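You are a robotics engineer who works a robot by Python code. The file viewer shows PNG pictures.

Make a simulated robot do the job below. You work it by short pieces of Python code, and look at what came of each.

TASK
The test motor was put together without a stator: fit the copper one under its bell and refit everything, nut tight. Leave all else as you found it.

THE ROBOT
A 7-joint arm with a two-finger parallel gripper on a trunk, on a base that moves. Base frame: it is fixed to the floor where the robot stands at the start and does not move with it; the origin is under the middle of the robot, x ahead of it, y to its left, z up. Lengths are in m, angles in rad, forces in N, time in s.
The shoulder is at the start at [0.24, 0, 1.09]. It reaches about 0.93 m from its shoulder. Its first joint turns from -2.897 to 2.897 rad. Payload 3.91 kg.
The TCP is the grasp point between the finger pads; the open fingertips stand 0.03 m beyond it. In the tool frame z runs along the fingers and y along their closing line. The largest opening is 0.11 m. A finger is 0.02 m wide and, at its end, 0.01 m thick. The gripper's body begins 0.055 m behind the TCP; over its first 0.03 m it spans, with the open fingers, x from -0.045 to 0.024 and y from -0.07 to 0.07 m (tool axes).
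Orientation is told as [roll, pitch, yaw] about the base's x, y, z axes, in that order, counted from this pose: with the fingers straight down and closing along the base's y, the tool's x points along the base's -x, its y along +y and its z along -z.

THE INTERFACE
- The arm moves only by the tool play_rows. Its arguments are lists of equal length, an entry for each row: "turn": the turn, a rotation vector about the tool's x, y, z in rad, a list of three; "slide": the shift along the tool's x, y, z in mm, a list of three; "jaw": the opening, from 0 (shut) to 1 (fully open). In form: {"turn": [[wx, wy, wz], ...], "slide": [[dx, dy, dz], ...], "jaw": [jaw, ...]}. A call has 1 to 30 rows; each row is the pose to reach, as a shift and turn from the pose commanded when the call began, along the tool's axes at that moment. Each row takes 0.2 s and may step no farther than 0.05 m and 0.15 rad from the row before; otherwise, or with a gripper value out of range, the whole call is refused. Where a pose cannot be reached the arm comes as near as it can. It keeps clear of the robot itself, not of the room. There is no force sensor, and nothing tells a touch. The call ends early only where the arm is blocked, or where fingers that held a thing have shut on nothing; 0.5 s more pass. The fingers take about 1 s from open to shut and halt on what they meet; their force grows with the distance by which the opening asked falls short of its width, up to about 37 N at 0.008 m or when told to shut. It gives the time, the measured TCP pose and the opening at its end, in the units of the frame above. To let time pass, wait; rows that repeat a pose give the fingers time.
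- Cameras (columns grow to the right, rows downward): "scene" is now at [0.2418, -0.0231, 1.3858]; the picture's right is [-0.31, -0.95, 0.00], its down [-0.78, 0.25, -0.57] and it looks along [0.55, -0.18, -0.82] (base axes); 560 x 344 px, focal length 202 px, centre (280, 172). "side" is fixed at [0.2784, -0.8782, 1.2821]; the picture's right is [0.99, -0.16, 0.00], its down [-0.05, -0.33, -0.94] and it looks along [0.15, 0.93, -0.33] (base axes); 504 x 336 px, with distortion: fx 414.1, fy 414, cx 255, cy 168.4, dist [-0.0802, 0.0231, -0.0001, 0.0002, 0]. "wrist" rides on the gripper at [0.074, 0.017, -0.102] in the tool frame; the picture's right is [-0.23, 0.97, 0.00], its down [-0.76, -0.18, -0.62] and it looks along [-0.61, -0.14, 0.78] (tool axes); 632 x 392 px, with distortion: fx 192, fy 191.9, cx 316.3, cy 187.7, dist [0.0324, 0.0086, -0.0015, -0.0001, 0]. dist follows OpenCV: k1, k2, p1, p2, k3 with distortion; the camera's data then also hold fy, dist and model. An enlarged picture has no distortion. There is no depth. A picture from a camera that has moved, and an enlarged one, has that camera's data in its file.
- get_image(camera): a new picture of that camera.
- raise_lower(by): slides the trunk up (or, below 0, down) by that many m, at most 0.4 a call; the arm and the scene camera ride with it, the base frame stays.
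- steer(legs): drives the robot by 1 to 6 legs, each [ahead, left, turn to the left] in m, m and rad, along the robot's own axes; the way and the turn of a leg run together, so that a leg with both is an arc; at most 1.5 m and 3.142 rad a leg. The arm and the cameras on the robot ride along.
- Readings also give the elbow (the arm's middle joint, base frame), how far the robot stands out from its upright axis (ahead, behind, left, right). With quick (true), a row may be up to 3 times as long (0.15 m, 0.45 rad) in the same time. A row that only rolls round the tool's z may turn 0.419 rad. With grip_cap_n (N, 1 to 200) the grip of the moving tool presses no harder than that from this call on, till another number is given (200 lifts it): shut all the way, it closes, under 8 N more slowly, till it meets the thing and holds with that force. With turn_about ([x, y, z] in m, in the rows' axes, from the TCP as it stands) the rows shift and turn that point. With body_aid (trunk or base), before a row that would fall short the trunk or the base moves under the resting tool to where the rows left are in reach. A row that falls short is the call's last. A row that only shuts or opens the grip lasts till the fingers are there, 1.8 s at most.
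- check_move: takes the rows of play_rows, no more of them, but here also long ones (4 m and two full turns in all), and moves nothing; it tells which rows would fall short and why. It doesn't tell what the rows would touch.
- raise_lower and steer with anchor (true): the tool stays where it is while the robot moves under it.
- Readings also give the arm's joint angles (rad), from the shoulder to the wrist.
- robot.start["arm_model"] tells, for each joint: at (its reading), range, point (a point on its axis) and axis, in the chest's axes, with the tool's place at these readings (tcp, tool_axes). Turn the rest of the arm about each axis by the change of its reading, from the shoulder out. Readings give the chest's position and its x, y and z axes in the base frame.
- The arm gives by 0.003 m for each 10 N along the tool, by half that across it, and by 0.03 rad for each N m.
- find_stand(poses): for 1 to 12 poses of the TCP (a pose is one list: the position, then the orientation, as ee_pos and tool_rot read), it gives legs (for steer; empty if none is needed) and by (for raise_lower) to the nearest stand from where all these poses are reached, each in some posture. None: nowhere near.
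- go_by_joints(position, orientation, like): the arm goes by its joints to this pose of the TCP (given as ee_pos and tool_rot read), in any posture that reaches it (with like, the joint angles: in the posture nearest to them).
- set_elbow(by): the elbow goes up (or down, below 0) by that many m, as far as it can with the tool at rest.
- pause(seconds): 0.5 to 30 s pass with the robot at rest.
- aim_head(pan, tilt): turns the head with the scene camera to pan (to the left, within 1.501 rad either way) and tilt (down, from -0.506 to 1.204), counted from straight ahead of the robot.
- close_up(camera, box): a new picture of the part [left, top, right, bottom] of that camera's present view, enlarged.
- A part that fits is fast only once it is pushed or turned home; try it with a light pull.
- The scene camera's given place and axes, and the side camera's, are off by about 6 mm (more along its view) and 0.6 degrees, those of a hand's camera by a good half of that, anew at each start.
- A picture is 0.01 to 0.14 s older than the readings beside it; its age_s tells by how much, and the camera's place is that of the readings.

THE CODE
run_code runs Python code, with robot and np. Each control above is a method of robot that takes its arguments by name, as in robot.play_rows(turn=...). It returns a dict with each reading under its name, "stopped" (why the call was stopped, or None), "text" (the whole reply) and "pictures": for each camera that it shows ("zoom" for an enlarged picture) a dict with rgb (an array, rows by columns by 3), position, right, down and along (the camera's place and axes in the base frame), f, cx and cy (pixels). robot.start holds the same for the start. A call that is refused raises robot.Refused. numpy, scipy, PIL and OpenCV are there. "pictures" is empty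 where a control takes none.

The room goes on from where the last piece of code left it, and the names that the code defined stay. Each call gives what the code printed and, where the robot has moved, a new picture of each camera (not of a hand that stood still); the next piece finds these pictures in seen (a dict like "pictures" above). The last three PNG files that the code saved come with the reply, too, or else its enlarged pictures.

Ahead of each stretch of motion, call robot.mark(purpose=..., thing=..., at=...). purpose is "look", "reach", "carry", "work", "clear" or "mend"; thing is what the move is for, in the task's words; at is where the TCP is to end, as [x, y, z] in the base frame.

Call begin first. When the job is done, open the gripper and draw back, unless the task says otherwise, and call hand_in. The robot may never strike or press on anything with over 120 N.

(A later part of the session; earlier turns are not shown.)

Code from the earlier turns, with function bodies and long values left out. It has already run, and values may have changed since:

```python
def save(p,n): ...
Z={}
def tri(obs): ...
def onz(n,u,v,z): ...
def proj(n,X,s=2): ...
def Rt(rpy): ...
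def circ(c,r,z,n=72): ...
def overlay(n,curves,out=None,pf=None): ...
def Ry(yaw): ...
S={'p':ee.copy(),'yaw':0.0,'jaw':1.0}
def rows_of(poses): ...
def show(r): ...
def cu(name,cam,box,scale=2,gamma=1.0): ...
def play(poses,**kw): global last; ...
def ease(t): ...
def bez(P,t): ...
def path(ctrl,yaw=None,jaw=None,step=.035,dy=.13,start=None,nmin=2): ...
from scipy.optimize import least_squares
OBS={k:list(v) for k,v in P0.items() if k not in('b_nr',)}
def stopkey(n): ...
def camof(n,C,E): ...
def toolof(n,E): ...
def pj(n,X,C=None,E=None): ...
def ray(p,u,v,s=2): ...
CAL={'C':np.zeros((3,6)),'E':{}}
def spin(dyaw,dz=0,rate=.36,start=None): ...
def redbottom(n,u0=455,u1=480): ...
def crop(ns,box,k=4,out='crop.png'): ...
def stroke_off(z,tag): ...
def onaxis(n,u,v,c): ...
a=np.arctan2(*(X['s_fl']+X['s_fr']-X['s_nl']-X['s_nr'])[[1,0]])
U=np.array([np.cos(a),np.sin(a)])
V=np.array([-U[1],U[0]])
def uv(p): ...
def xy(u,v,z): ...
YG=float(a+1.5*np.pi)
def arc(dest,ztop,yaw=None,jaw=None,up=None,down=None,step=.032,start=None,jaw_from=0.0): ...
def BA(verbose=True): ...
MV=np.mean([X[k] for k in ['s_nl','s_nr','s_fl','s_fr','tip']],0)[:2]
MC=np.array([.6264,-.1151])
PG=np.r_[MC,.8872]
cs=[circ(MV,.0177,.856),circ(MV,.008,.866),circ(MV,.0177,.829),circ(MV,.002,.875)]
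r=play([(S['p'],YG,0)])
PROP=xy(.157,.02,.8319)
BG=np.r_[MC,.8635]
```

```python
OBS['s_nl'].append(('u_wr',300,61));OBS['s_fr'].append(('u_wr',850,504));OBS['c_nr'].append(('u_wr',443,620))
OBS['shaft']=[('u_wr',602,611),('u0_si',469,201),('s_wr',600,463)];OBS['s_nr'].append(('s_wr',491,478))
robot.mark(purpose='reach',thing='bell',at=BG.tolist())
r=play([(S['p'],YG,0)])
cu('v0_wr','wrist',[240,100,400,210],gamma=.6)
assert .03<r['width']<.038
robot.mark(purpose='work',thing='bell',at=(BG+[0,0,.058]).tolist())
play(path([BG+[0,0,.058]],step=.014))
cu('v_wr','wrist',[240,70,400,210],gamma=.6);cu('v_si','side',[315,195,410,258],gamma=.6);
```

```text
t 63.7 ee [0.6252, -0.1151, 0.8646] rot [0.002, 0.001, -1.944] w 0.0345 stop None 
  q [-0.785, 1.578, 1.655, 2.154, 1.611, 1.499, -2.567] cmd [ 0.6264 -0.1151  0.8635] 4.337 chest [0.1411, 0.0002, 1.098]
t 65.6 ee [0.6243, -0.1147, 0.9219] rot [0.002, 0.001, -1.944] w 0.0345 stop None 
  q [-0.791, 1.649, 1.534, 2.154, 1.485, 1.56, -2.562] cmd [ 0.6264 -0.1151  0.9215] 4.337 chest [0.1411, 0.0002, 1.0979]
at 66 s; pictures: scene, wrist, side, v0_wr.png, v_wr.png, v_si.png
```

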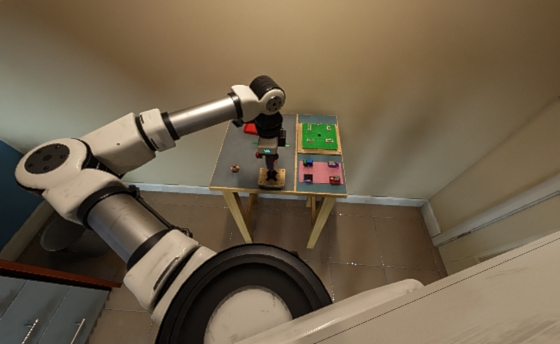

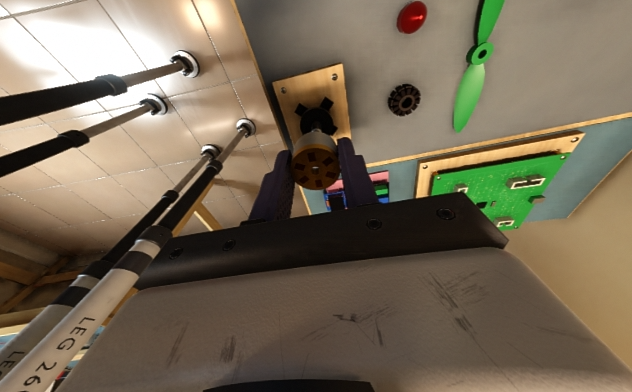

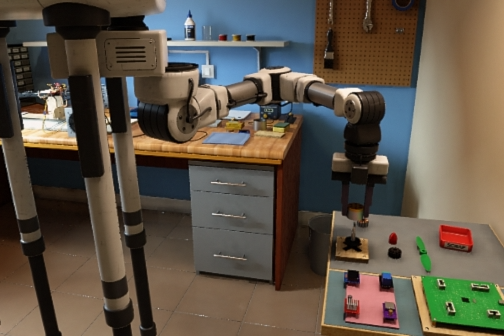

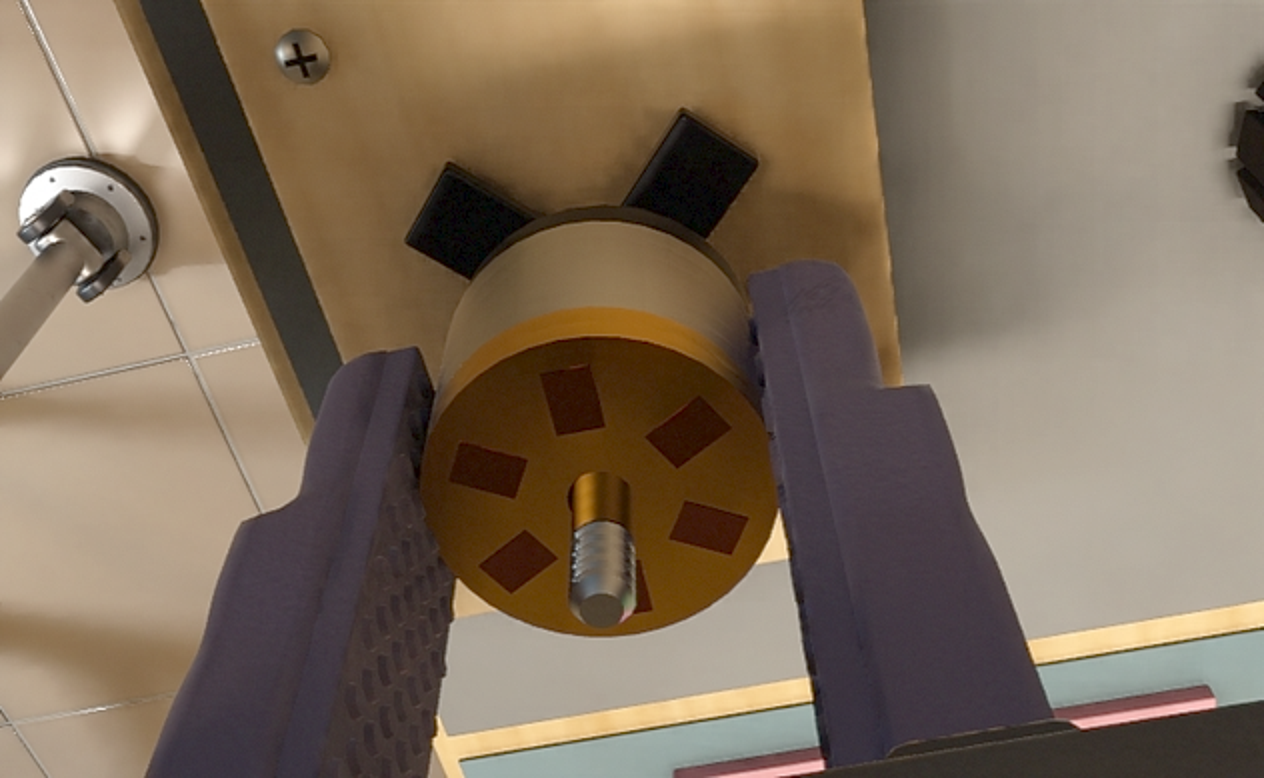

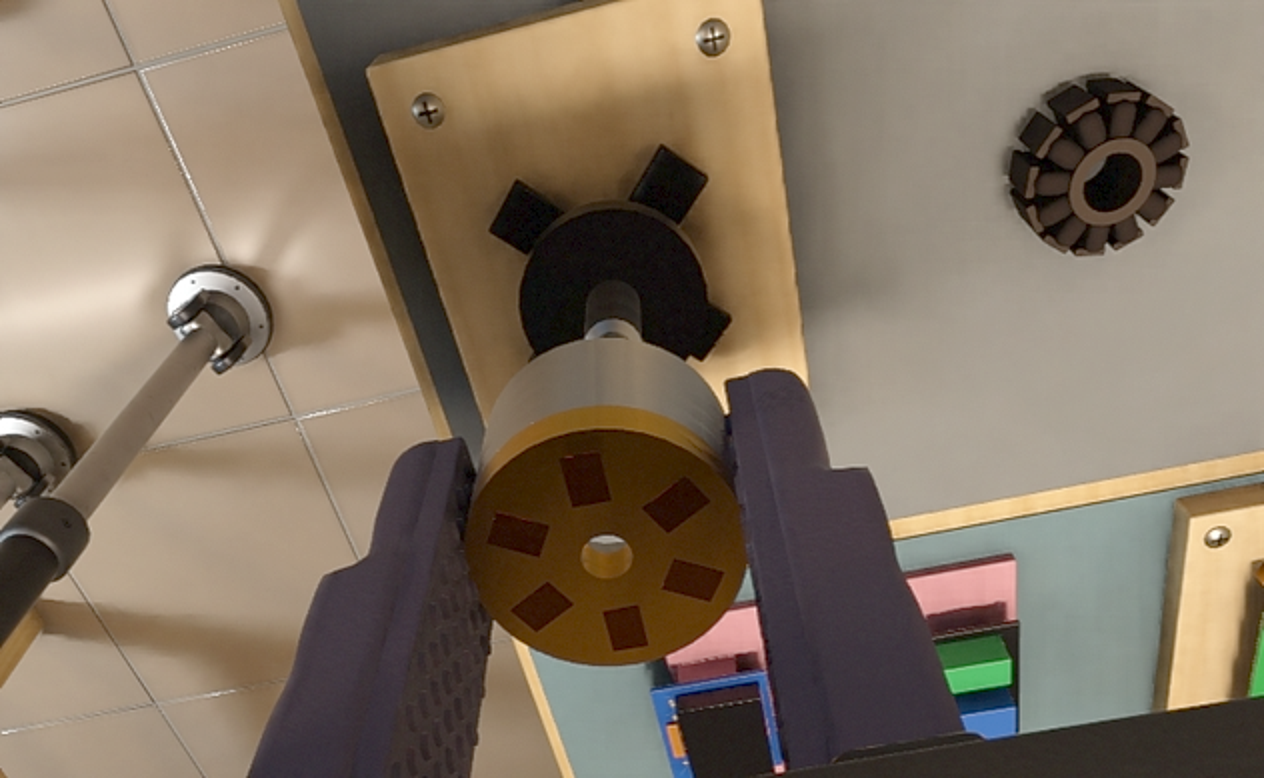

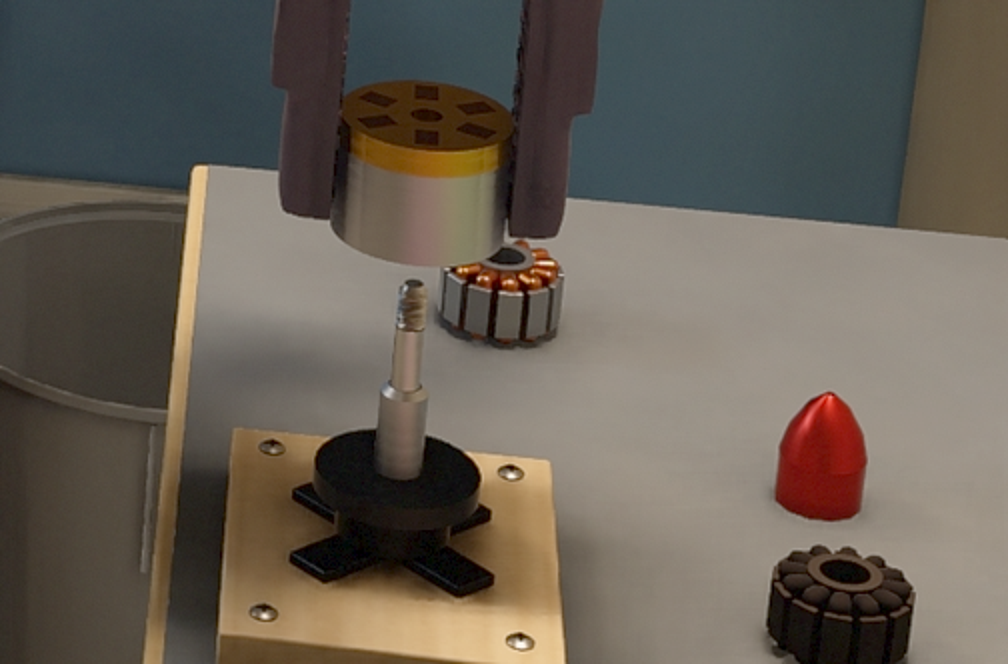

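```python
OBS['s_nl'].append(('v_wr',427,112));OBS['s_fl'].append(('v_wr',714,37));OBS['c_nl'].append(('v_wr',366,68));OBS['blk'].append(('v_wr',1113,182))
BA();X=CAL['X'];MV=np.mean([X[k] for k in ['s_nl','s_nr','s_fl','s_fr','tip']],0)[:2];print(MV)
dS=Z['v_si']['position'][:2]-MV;dS/=np.linalg.norm(dS)
print('table',onaxis('a_si',615,613,X['c_fr'])[2],onaxis('a_si',254,571,X['c_nr'])[2])
print('rim seated',onaxis('u0_si',445,458,MV+.0177*dS)[2],'rim now',onaxis('v_si',414,266,MV+.0177*dS)[2],'top now',onaxis('v_si',426,115,MV))
print('disc top',onaxis('v_si',397,479,MV+.005*dS)[2],'post top',onaxis('v_si',402,401,MV+.005*dS)[2],onaxis('v_si',404,390,MV+.003*dS)[2])
zc=X['cop'][2]
pts=np.array([onz('h3_wr',u,v,zc-.002) for u,v in [(622,163),(705,127),(522,256),(590,183),(457,381),(496,290),(448,499),(448,412),(488,584),(455,527),(738,123),(805,142),(825,158),(861,221),(866,255),(858,345)]])
mid=(pts[0::2]+pts[1::2])/2-X['cop'];print(np.linalg.norm(mid[:,:2],axis=1),np.degrees(np.arctan2(mid[:,1],mid[:,0]))%30, np.degrees(a)%30)
print('bore',[np.linalg.norm((onz('h3_wr',u,v,zc)-X['cop'])[:2]) for u,v in [(598,412),(751,340),(703,291),(643,468)]])
print('post dia',np.linalg.norm(onaxis('v_si',377,435,MV)-onaxis('v_si',425,440,MV)))
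```

```text
rms 0.8963699818911821 max 4.452152997832475
[[ 1.0435 -0.2947  7.1182  6.7768 -4.7852  0.9931]
 [ 5.5498 -0.1956 -0.9961  1.9265  1.0643 -0.3618]
 [ 1.6301  2.7835 -2.4629 -4.7617 -3.2276 -1.0985]] [-0.2825  0.7618  0.0361]
a_sc [ 0.4882 -0.3346  1.0998 -0.001   0.      0.001 ] [ 0.19  0.01  0.18  1.14 -1.47 -1.84] 0.16 true-cmd [0.19 0.01 0.18]
h_wr [ 0.6213 -0.1153  0.9337 -0.002   0.001  -0.901 ] [-0.57 -0.2   0.75 -0.7   2.27 -1.19] -0.04 true-cmd [-0.27 -0.   -0.55]
v_wr [ 0.6243 -0.1147  0.9219  0.002   0.001  -1.944 ] [-0.74  0.08 -0.63  0.36  1.79 -0.47] 0.0 true-cmd [-2.84  0.48 -0.23]
u_wr [ 0.6252 -0.1151  0.8646  0.      0.001  -1.944 ] [ 0.14  0.42  0.79  0.24 -0.68  1.07] 0.0 true-cmd [-1.06  0.42  1.89]
q_wr [ 0.626  -0.1156  0.9031 -0.001  -0.001  -1.681 ] [ 0.71  0.3  -0.03  0.58 -1.01  1.03] -0.05 true-cmd [ 0.03 -0.22 -1.53]
s_wr [ 0.6261 -0.1154  0.8864  0.     -0.002  -1.944 ] [ 0.15  0.22 -0.76  0.45 -0.31 -0.14] 0.0 true-cmd [-0.15 -0.08 -1.56]
j_wr [ 0.6265 -0.1152  0.8975  0.001   0.      0.692 ] [-0.2  -1.11 -0.17 -1.29 -0.02 -0.64] -0.0 true-cmd [-0.38 -1.23 -0.57]
i_wr [ 0.6268 -0.1151  0.8975 -0.005   0.002  -1.141 ] [-0.05 -0.06  0.51 -0.98 -0.04  0.47] 0.0 true-cmd [ 0.07 -0.08  0.51]
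r_wr [ 0.7372 -0.0942  0.8309  0.     -0.001  -1.944 ] [ 0.17 -0.11 -0.51 -0.03 -0.3   0.33] 0.0 true-cmd [ 0.11 -0.37 -0.11]
t_wr [ 0.7787 -0.1535  0.8323  0.     -0.002  -1.944 ] [ 0. -0.  0. -0. -0.  0.] -0.0 true-cmd [-1.6   0.37  0.4 ]
tip [ 0.626  -0.1148  0.8928]
s_nl [ 0.6149 -0.0718  0.8138]
s_nr [ 0.5884 -0.1387  0.8137]
s_fl [ 0.6636 -0.0909  0.8137]
c_nl [ 0.6101 -0.0604  0.8118]
c_nr [ 0.5771 -0.1439  0.8111]
pl [ 0.6534 -0.044   0.8618]
pr [ 0.598  -0.1856  0.8613]
cop [0.6999 0.0005 0.8184]
blk [ 0.7112 -0.1511  0.8181]
s_fr [ 0.6372 -0.1579  0.8139]
c_fl [ 0.6748 -0.086   0.8119]
c_fr [ 0.6419 -0.1691  0.8117]
shaft [ 0.6261 -0.1149  0.8743]
[(('s_fl', 'h2_wr'), array([-2.5, -2.3])), (('c_nr', 'g2_wr'), array([2.6, 2.6])), (('pl', 'h_wr'), array([-1.1, -2.3])), (('g1_wr', (1, -1)), array([4.5, 0.6])), (('g1_wr', (-1, -1)), array([3.5, 0.1])), (('h2_wr', (1, -1)), array([-3.2, -0.1])), (('h2_wr', (-1, -1)), array([-2.6,  1.7])), (('h2_wr', (1, 1)), array([-3.9,  0.5])), (('q_wr', (1, -1)), array([ 1.5, -2.1])), (('q_wr', (1, 1)), array([ 2.3, -1.3]))]
[ 0.626  -0.1148]
table 0.8011090292153089 0.8013752322577126
rim seated 0.8296779807680272 rim now 0.8867869742390823 top now [ 0.6254 -0.1146  0.913 ]
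disc top 0.8304233356616301 post top 0.8489993845214507 0.8506014883334003
[0.0142 0.0145 0.0148 0.0147 0.0146 0.0139 0.0136 0.0135] [17.6481 16.6745 15.4061 13.3156 12.6494 17.3102 17.0605 14.9185] 8.516327131596743
bore [np.float64(0.00519671474410861), np.float64(0.005096912116273065), np.float64(0.005080775121305058), np.float64(0.00522122440864084)]
post dia 0.009987154379593731
at 66 s; pictures: none, as the robot has not moved
```

```python
BELL=xy(.105,.135,.8352)
robot.mark(purpose='carry',thing='bell',at=BELL.tolist())
p0=S['p']
play(path([np.r_[(p0[:2]+BELL[:2])/2,.935],np.r_[BELL[:2],.93],np.r_[BELL[:2],.88],BELL],step=.028))
cu('w_wr','wrist',[240,100,400,210],gamma=.6);cu('w_si','side',[330,200,430,266],gamma=.6);
```

```text
t 68.6 ee [0.7747, -0.0293, 0.8348] rot [0.002, 0.001, -1.944] w 0.0345 stop None 
  q [-0.777, 1.532, 1.676, 1.662, 1.621, 1.471, -2.086] cmd [ 0.774  -0.0278  0.8352] 4.337 chest [0.1404, -0.0005, 1.0954]
at 69 s; pictures: scene, wrist, side, w_wr.png, w_si.png
```

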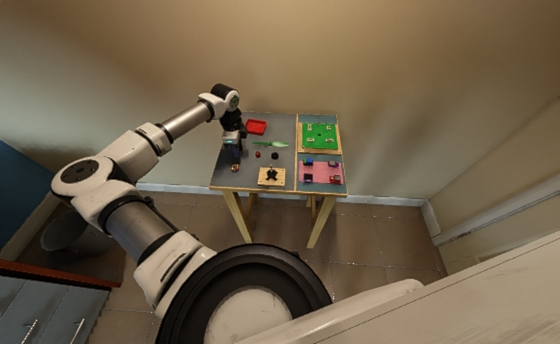

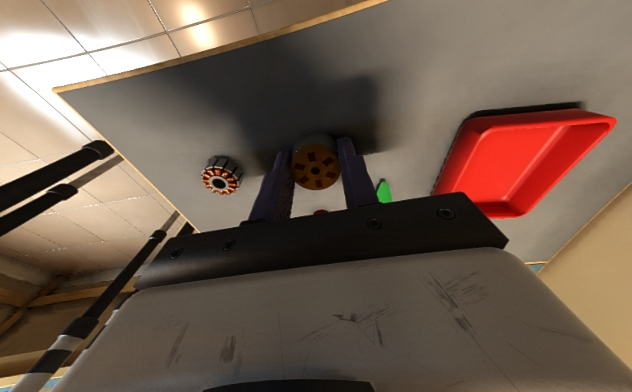

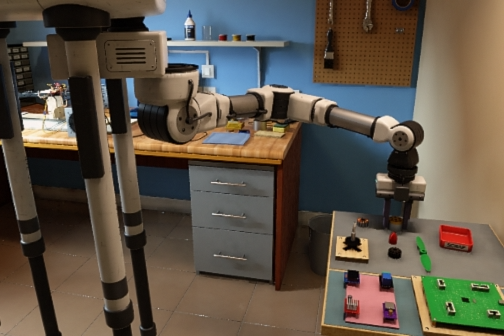

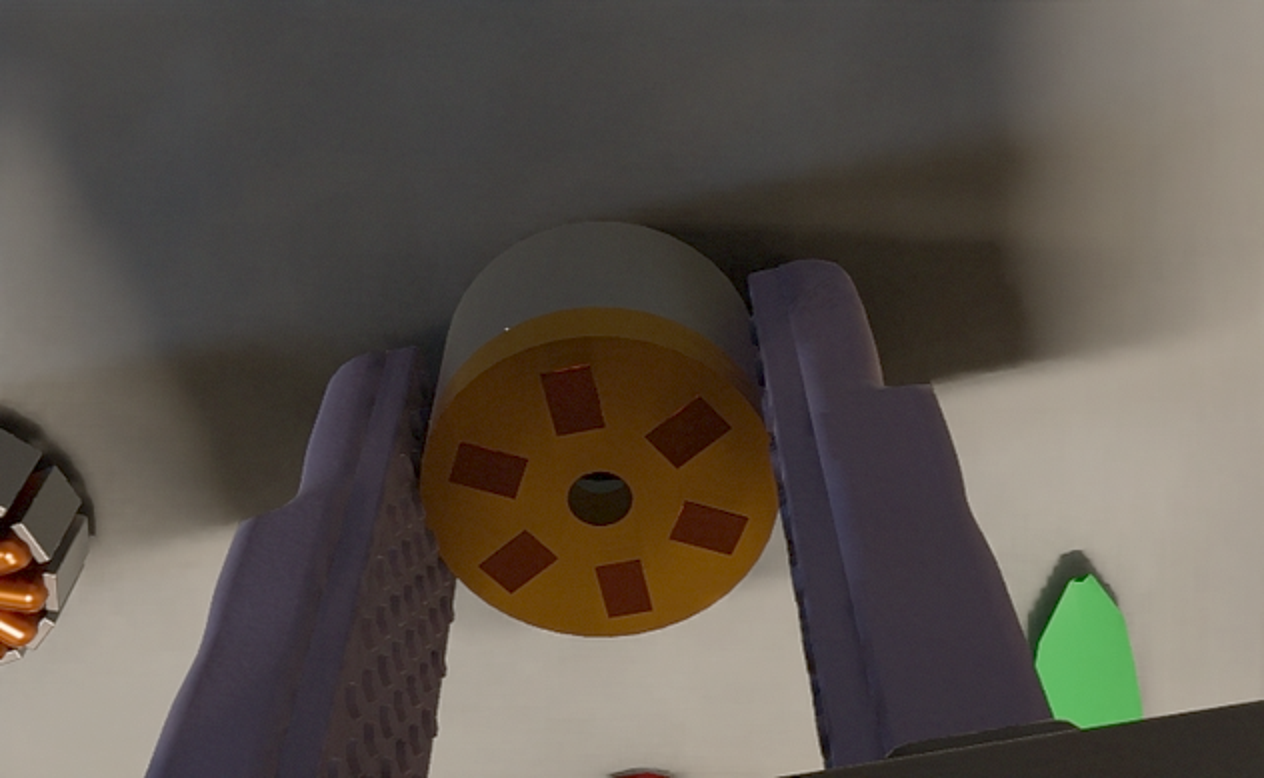

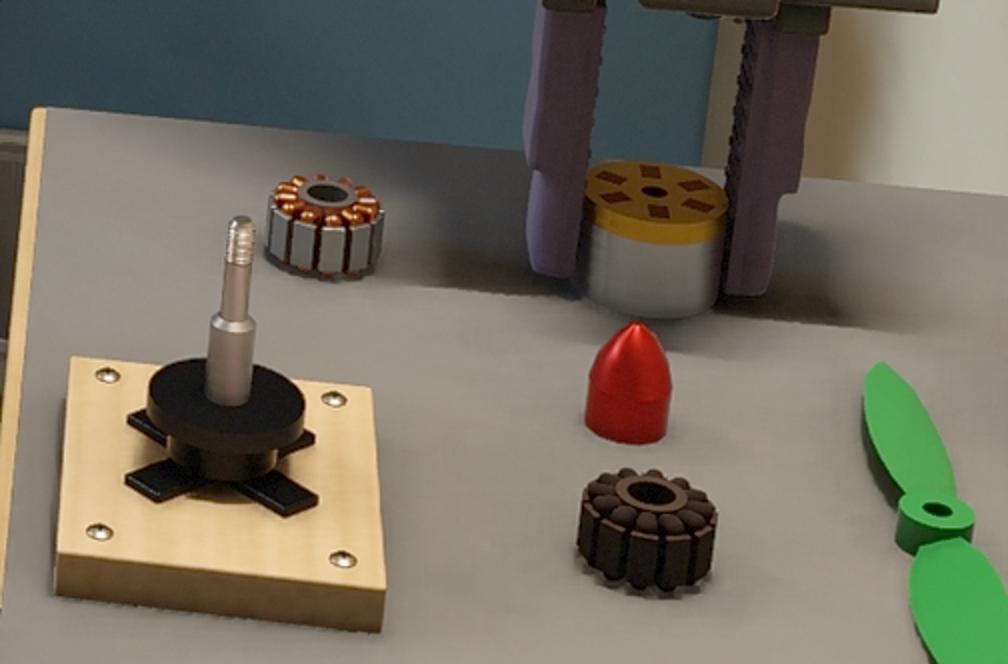

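```python
cu('x_wr','wrist',[170,143,275,208],gamma=.7);cu('x_si','side',[315,205,399,261],gamma=.5);cu('x_sc','scene',[215,138,305,193],gamma=.6);
print(tri([('w_wr',600,499),('w_si',655,191)]))
```

```text
(array([ 0.7746, -0.0286,  0.8273]), [np.float64(1.0), np.float64(1.0)])
at 69 s; pictures: x_wr.png, x_si.png, x_sc.png
```

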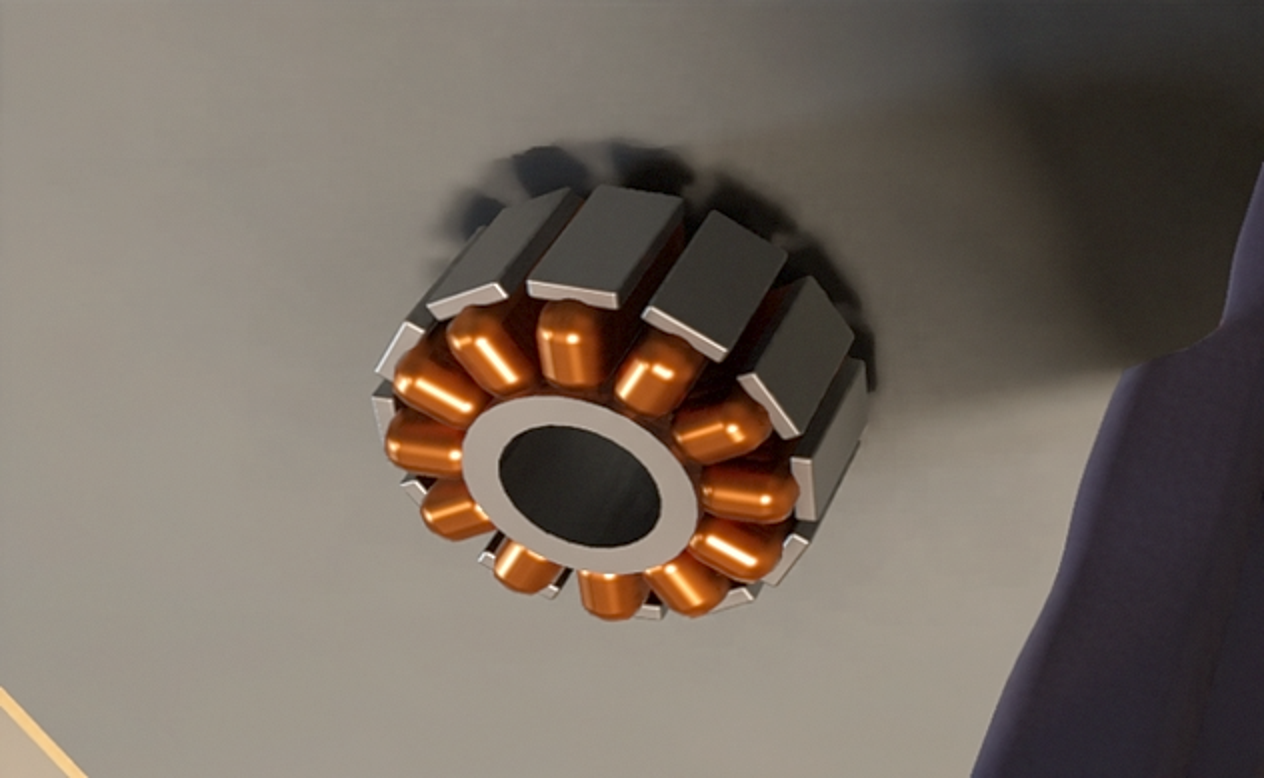

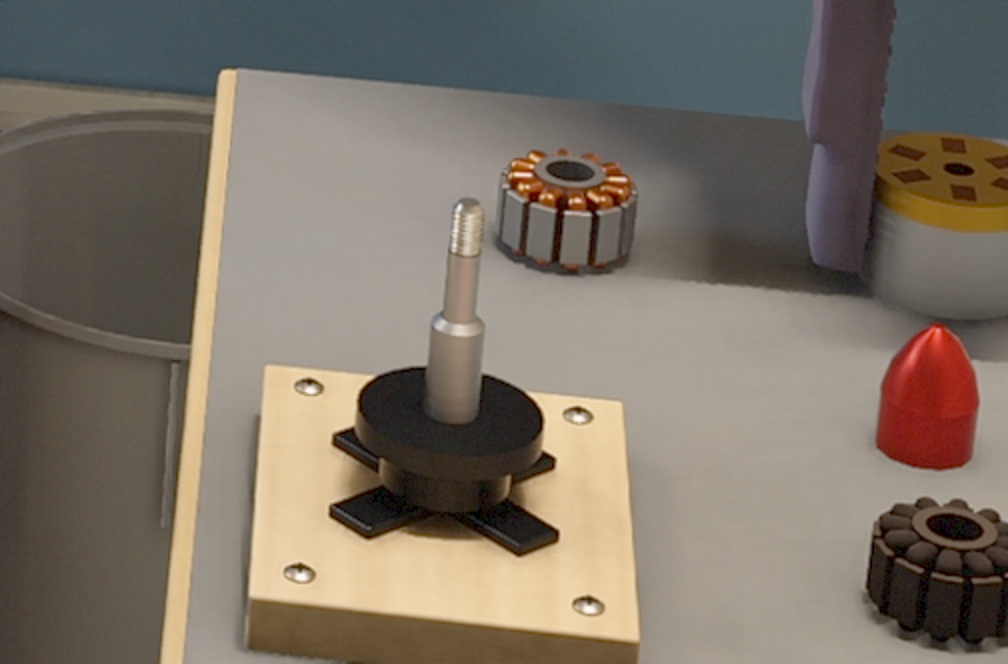

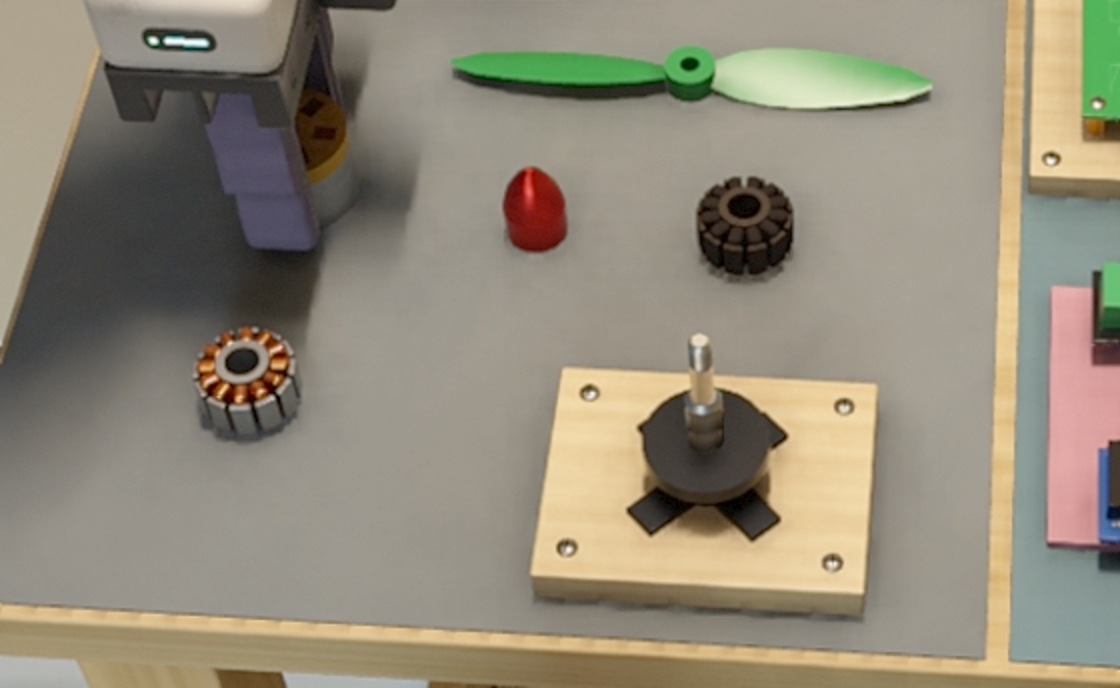

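```python
zc=X['cop'][2];c2=onz('x_wr',580,486,zc);print(c2,X['cop'])
P=np.array([onz('x_wr',u,v,zc-.0026) for u,v in [(427,305),(499,283),(527,281),(617,294),(647,307),(727,349),(752,373),(803,433),(810,459),(816,520)]])
d=P[1::2]-P[0::2];ang=np.degrees(np.arctan2(d[:,1],d[:,0]))%30;print(ang,np.linalg.norm(((P[1::2]+P[0::2])/2-c2)[:,:2],axis=1))
YS=YG+np.radians(np.median(ang)-np.degrees(a)%30);print(YS)
robot.mark(purpose='clear',thing='bell',at=BELL.tolist())
play([(S['p'],YG,.45)])
cu('y0_wr','wrist',[240,100,400,210],gamma=.6)
SG=np.r_[X['cop'][:2]+[.0003,0],.8337]
robot.mark(purpose='reach',thing='copper stator',at=SG.tolist())
play(arc(SG,.89,up=.866,down=.86,yaw=YS,jaw=.41,step=.025))
cu('y_wr','wrist',[240,100,400,210],gamma=.6);cu('y_si','side',[330,200,430,266],gamma=.6);
```

```text
[ 0.7021 -0.0009  0.8184] [0.6999 0.0005 0.8184]
[13.2678 15.2765 18.0095 18.7027 15.4468] [0.0141 0.0142 0.0143 0.0144 0.0143]
4.458388376204629
t 69.3 ee [0.7749, -0.0293, 0.8347] rot [0.002, 0.001, -1.944] w 0.0496 stop None 
  q [-0.777, 1.532, 1.676, 1.662, 1.621, 1.471, -2.086] cmd [ 0.774  -0.0278  0.8352] 4.337 chest [0.1404, -0.0005, 1.0954]
t 71.6 ee [0.6992, -0.0004, 0.8325] rot [-0.003, -0.003, -1.829] w 0.0466 stop None 
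  q [-0.974, 1.524, 1.695, 1.946, 1.655, 1.473, -2.29] cmd [0.7002 0.0005 0.8337] 4.458 chest [0.1404, -0.001, 1.0982]
at 72 s; pictures: scene, wrist, side, y0_wr.png, y_wr.png, y_si.png
```

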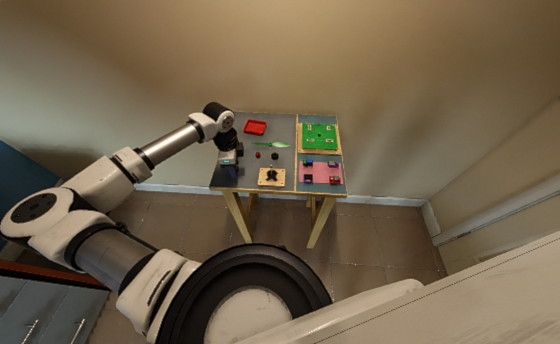

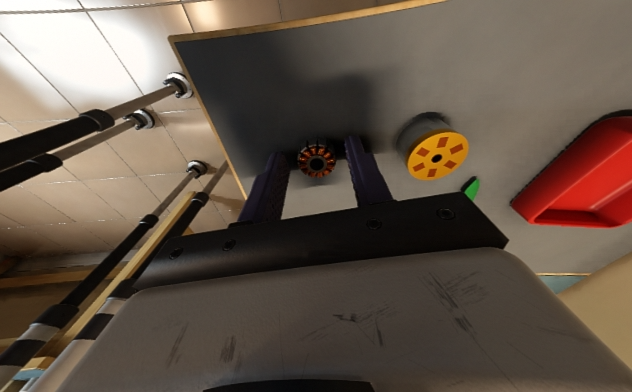

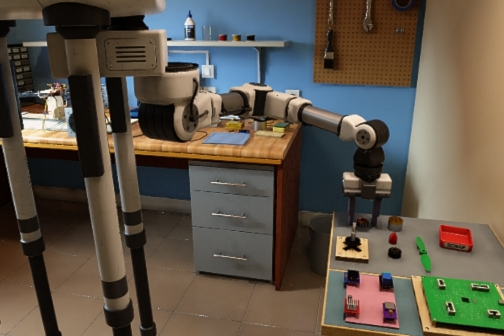

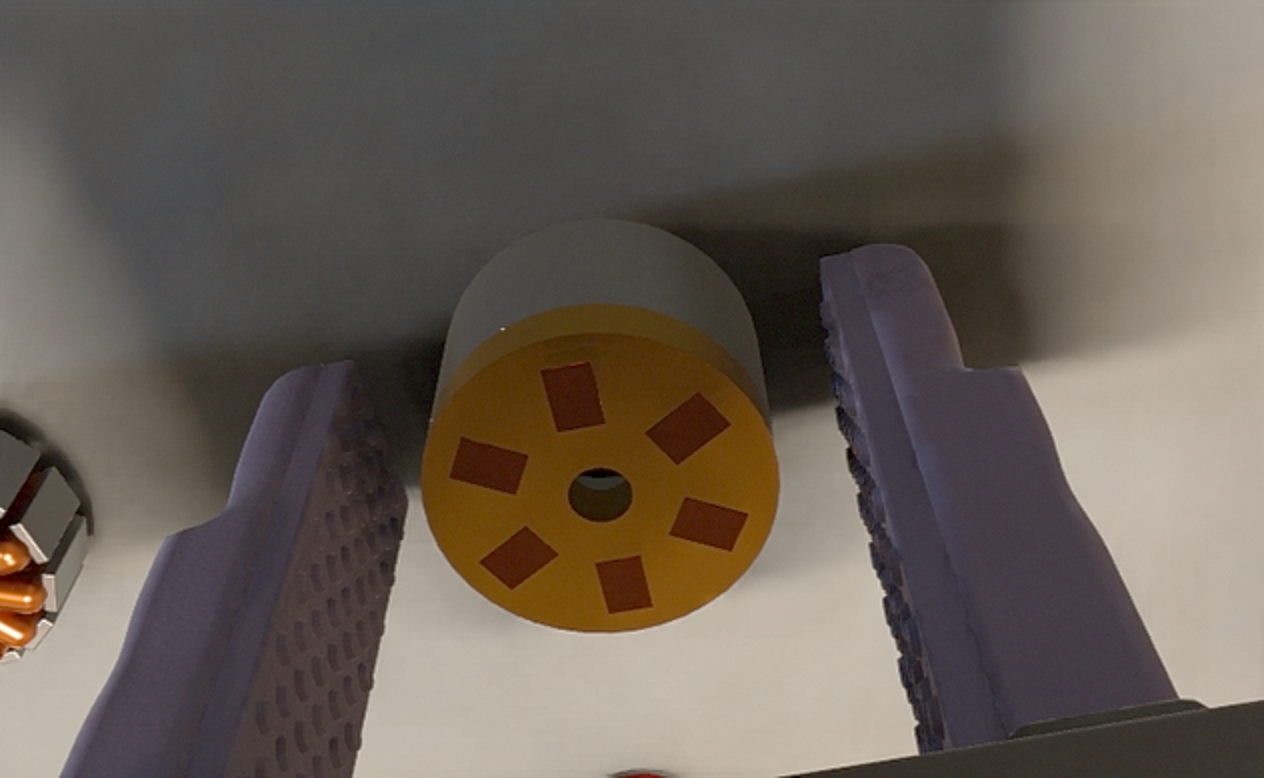

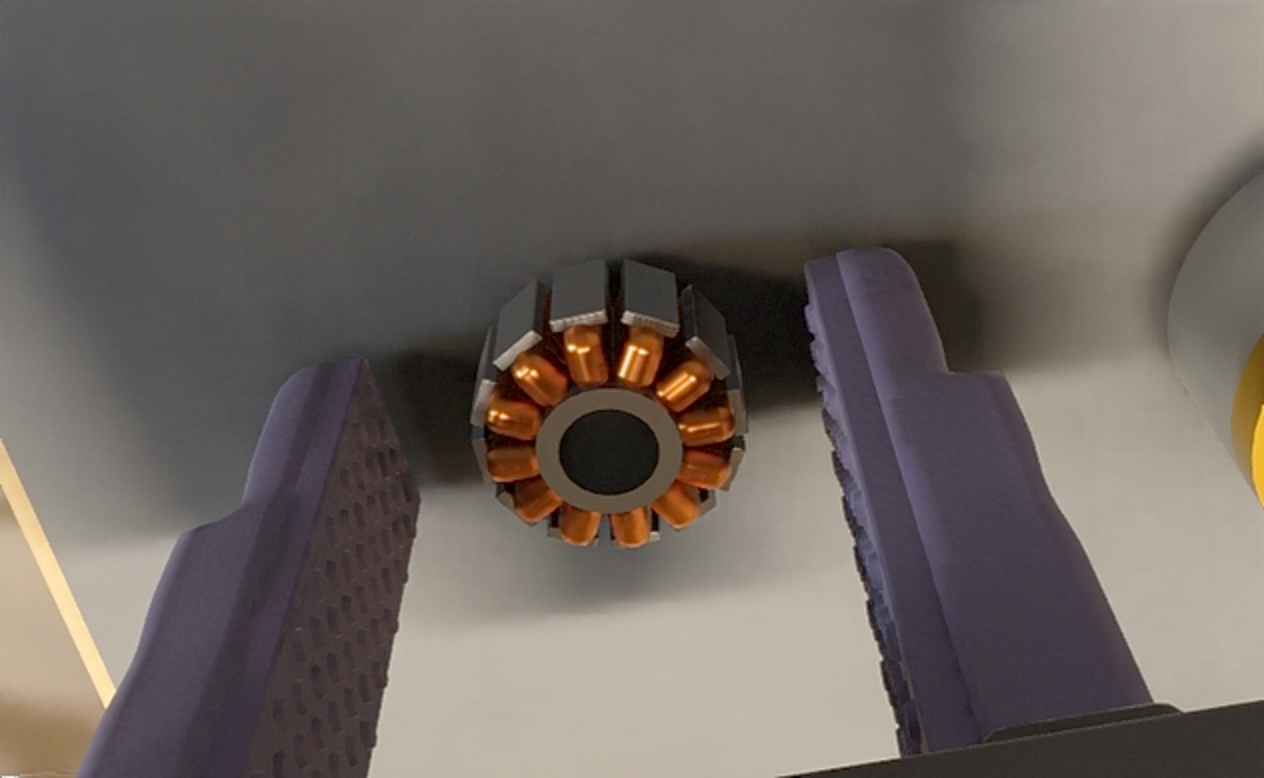

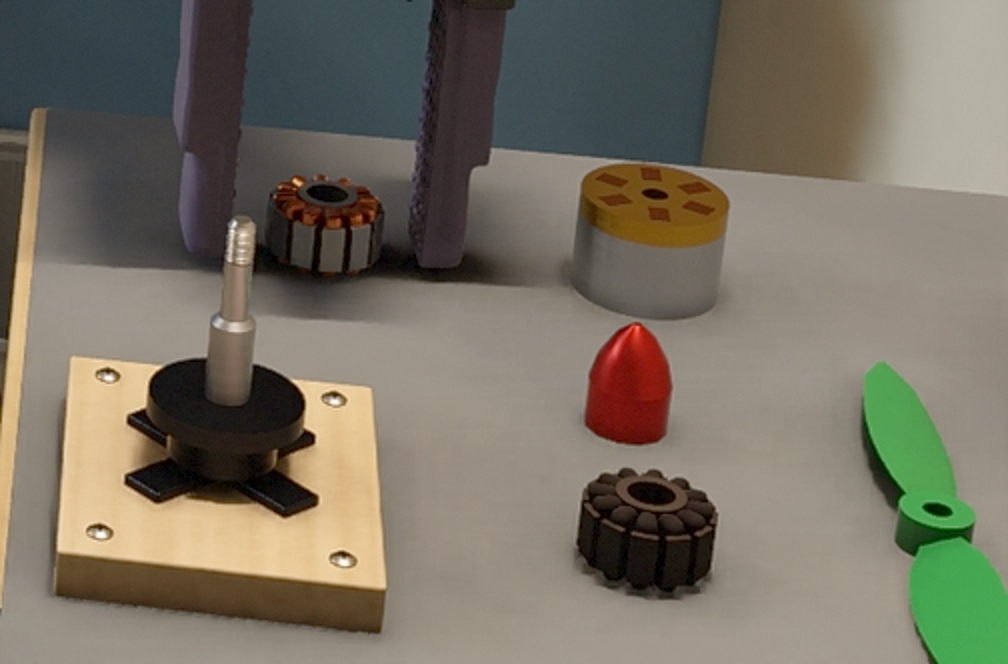

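```python
robot.mark(purpose='reach',thing='copper stator',at=SG.tolist())
r=play([(S['p'],YS,0)])
cu('z0_wr','wrist',[240,100,400,210],gamma=.6)
assert .024<r['width']<.031
SH=np.r_[MC+[.0003,0],.9115]
robot.mark(purpose='carry',thing='copper stator',at=[float(MC[0]),float(MC[1]),.862])
play(arc(SH,.935,up=.85,down=.9135,step=.028))
cu('z_wr','wrist',[240,70,400,210],gamma=.6);cu('z_si','side',[315,195,399,251],gamma=.6);cu('z_sc','scene',[225,138,315,193],gamma=.6);
```

```text
t 72.4 ee [0.6992, -0.0003, 0.8327] rot [-0.003, -0.003, -1.829] w 0.0273 stop None 
  q [-0.974, 1.524, 1.695, 1.946, 1.656, 1.473, -2.29] cmd [0.7002 0.0005 0.8337] 4.458 chest [0.1403, -0.0009, 1.0982]
t 75.3 ee [0.6254, -0.1153, 0.9098] rot [-0.002, -0.001, -1.827] w 0.0273 stop None 
  q [-0.789, 1.634, 1.552, 2.154, 1.506, 1.552, -2.677] cmd [ 0.6267 -0.1151  0.9115] 4.458 chest [0.1398, -0.0005, 1.0974]
at 75 s; pictures: scene, wrist, side, z_wr.png, z_si.png, z_sc.png
```

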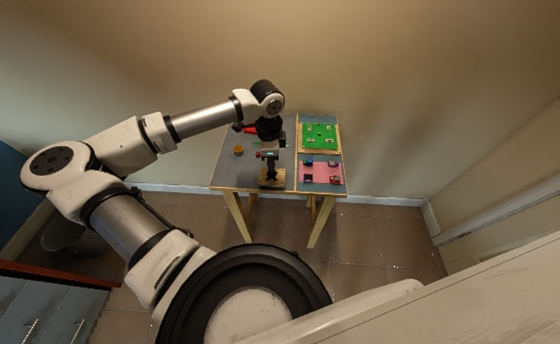

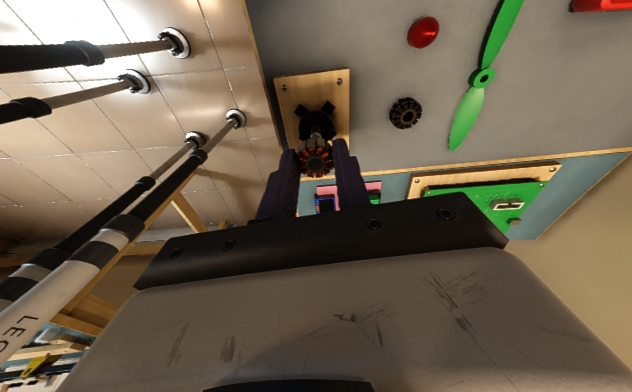

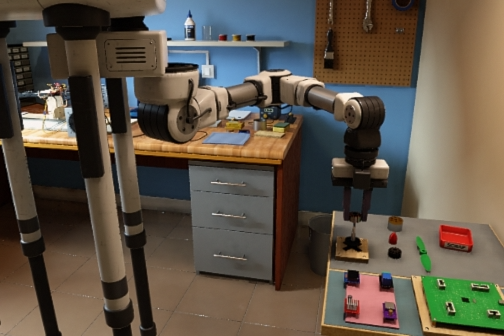

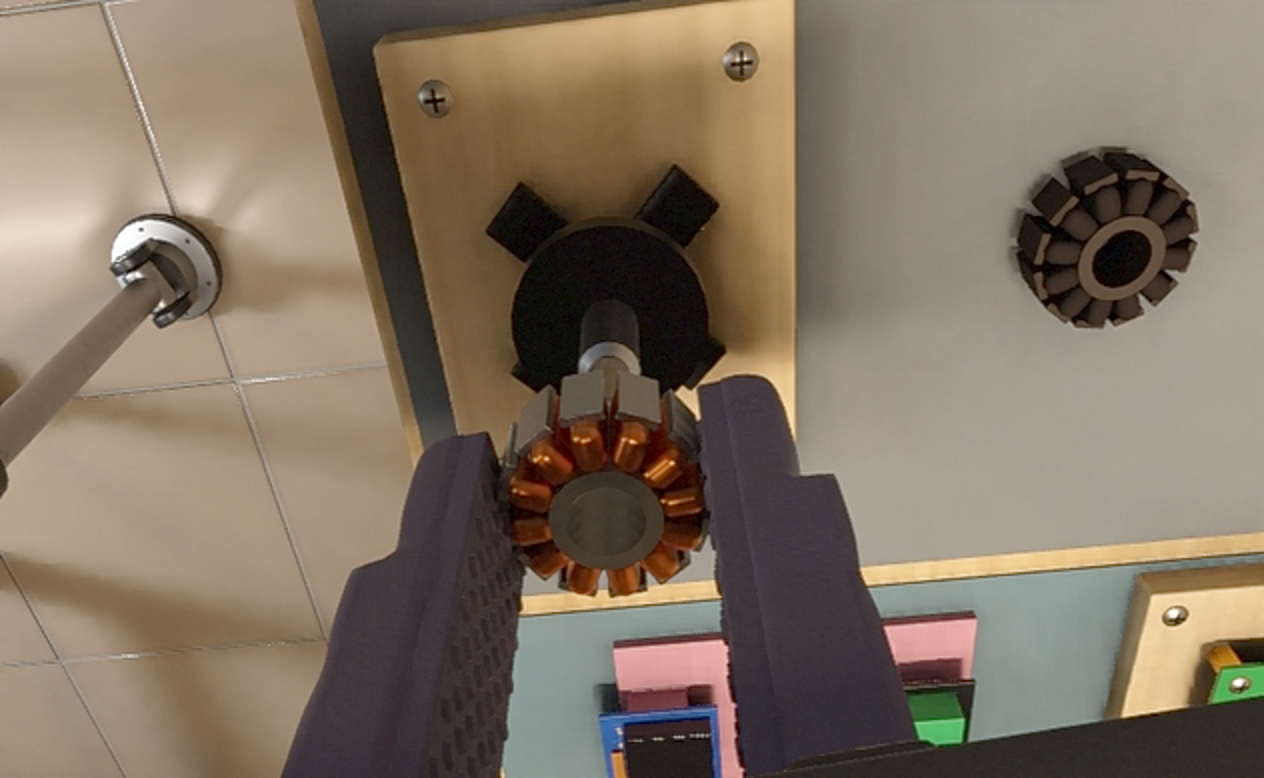

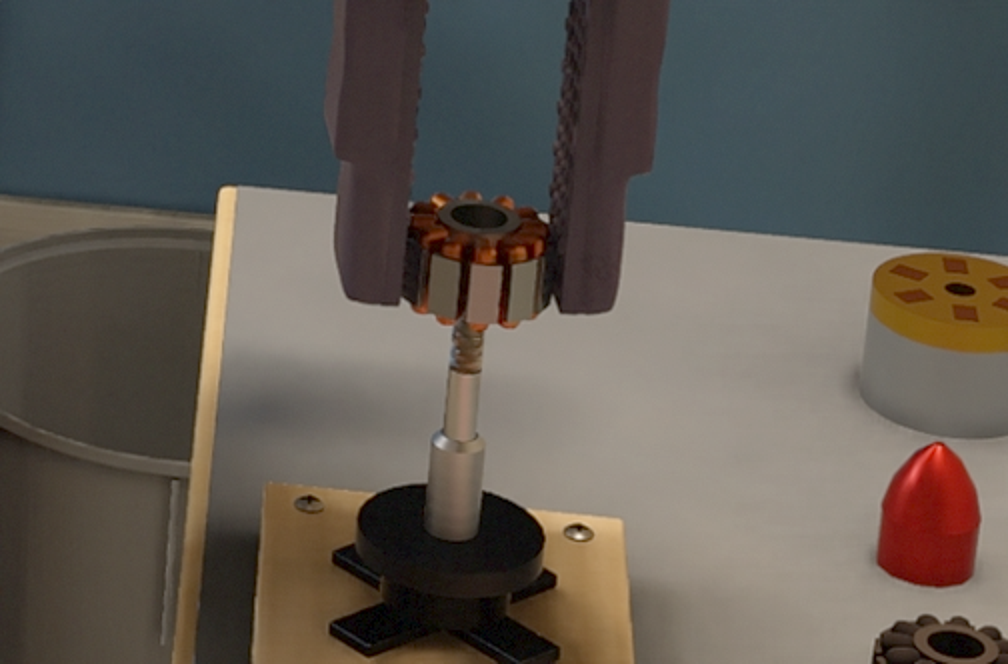

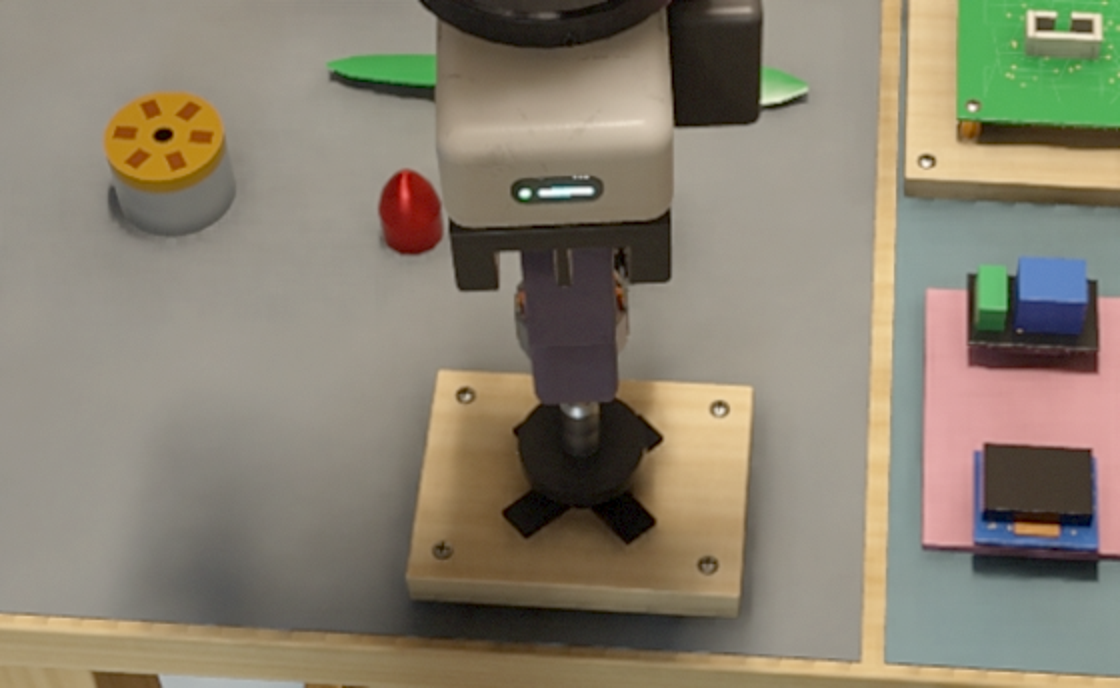

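```python
def resect(n,pts):
    k=stopkey(n)
    def res(e):
        E={k:e};r=[]
        for nm,u,v in pts: r+=list((pj(n,X[nm],None,E)-[u,v])/1.2)
        return np.r_[r,e/np.array([.0007,.0007,.001]+[.0015]*3)]
    s=least_squares(res,np.zeros(6),x_scale=1e-3);CAL['E'][k]=s.x;print('resect',(s.x*1000).round(2),s.fun.round(1))
resect('z_wr',[('s_nl',434,100),('s_fl',742,63),('c_nl',374,47),('blk',1122,258)])
c,e=tri([('z_wr',606,521),('z_si',478,216)]);print(c,e,'off u,v mm',1000*(c[:2]-MV)@U,1000*(c[:2]-MV)@V)
print('scene',pj('z_sc',X['s_nl']),pj('z_sc',X['s_nr']),pj('z_sc',X['s_fl']),pj('z_sc',X['s_fr']))
overlay('z_sc',[circ(MV,.0143,c[2]-.0026),circ(MV,.0143,c[2]-.0146),circ(MV,.0177,.8297)],pf=pj)
crop(['o_z_sc'],[(440,230,720,560)],3)
```

```text
resect [-1.8  -0.05 -0.37  0.12  0.94 -0.65] [ 0.2  0.6  0.6 -0.7 -0.5 -0.3 -1.   0.6 -2.6 -0.1 -0.4  0.1  0.6 -0.4]
[ 0.6261 -0.1145  0.8954] [np.float64(0.0), np.float64(0.0)] off u,v mm -0.074603234190853 0.32633454143109053
scene [442.6289 548.4327] [708.4323 563.3432] [465.1368 392.5078] [719.6911 405.3777]
at 75 s; pictures: o_z_sc.png, crop.png
```

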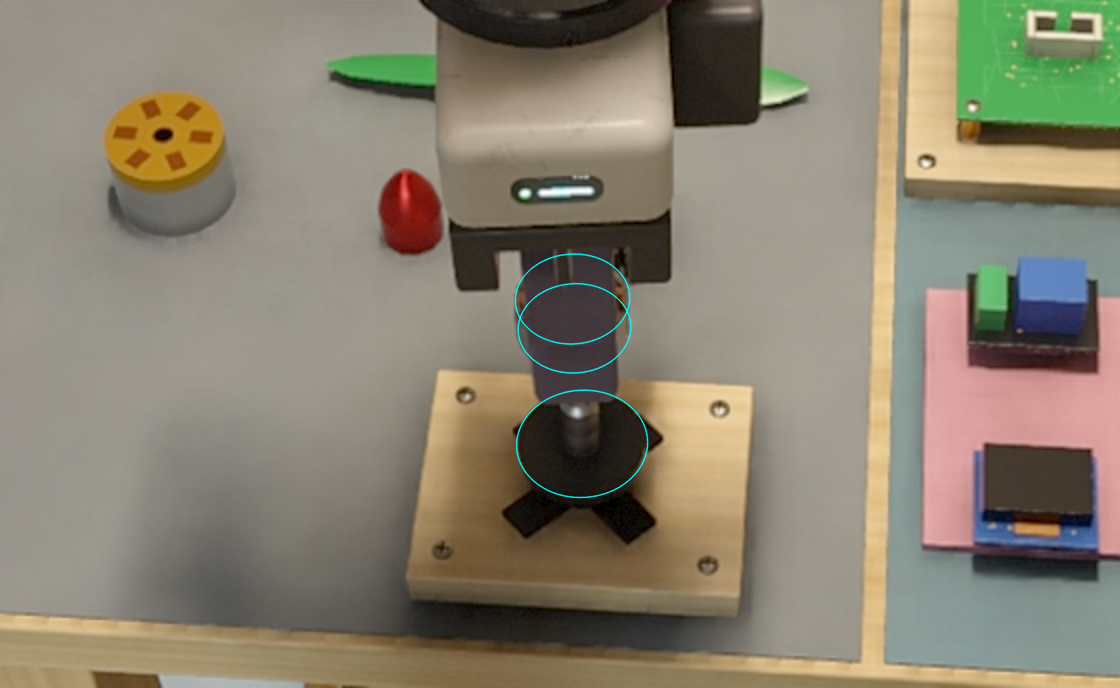

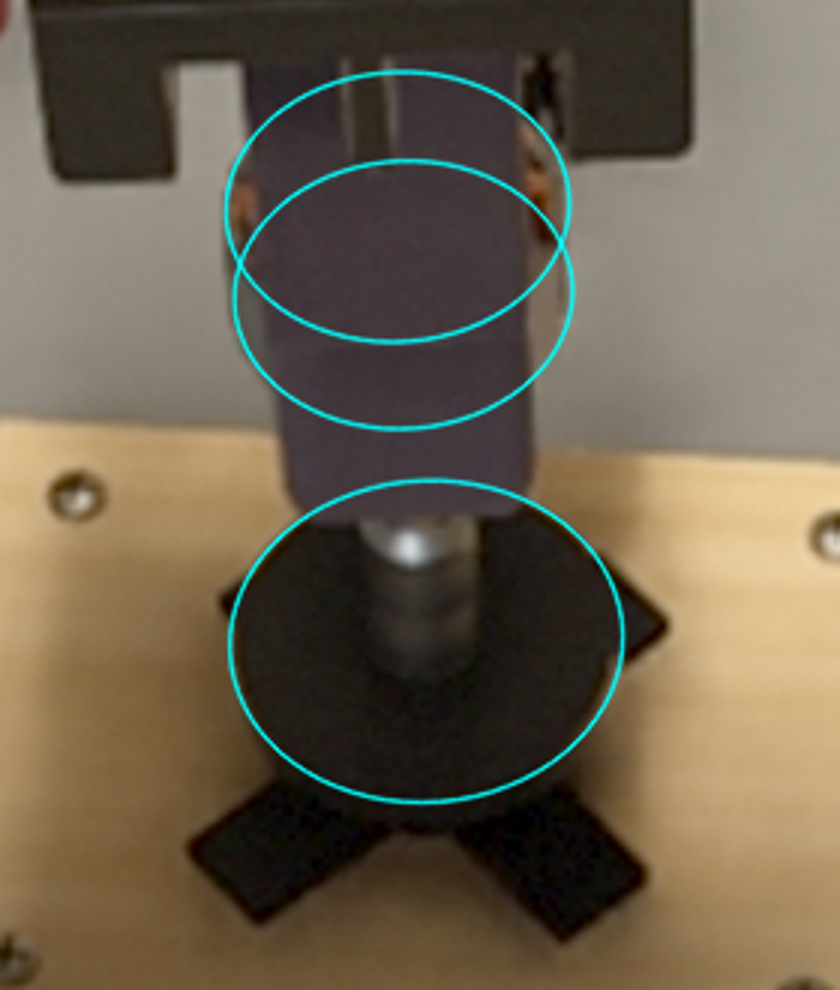

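```python
d=np.r_[S['p'][:2]-.0003*V,.861]
robot.mark(purpose='carry',thing='copper stator',at=d.tolist())
play(path([d],step=.008))
cu('aa_wr','wrist',[240,100,400,210],gamma=.6);cu('aa_si','side',[315,205,399,261],gamma=.5);
```

```text
t 77.4 ee [0.6263, -0.1147, 0.8638] rot [-0.001, -0.001, -1.827] w 0.0273 stop None 
  q [-0.784, 1.581, 1.658, 2.152, 1.609, 1.491, -2.683] cmd [ 0.6266 -0.1154  0.861 ] 4.458 chest [0.1394, -0.0004, 1.0976]
at 77 s; pictures: scene, wrist, side, aa_wr.png, aa_si.png
```

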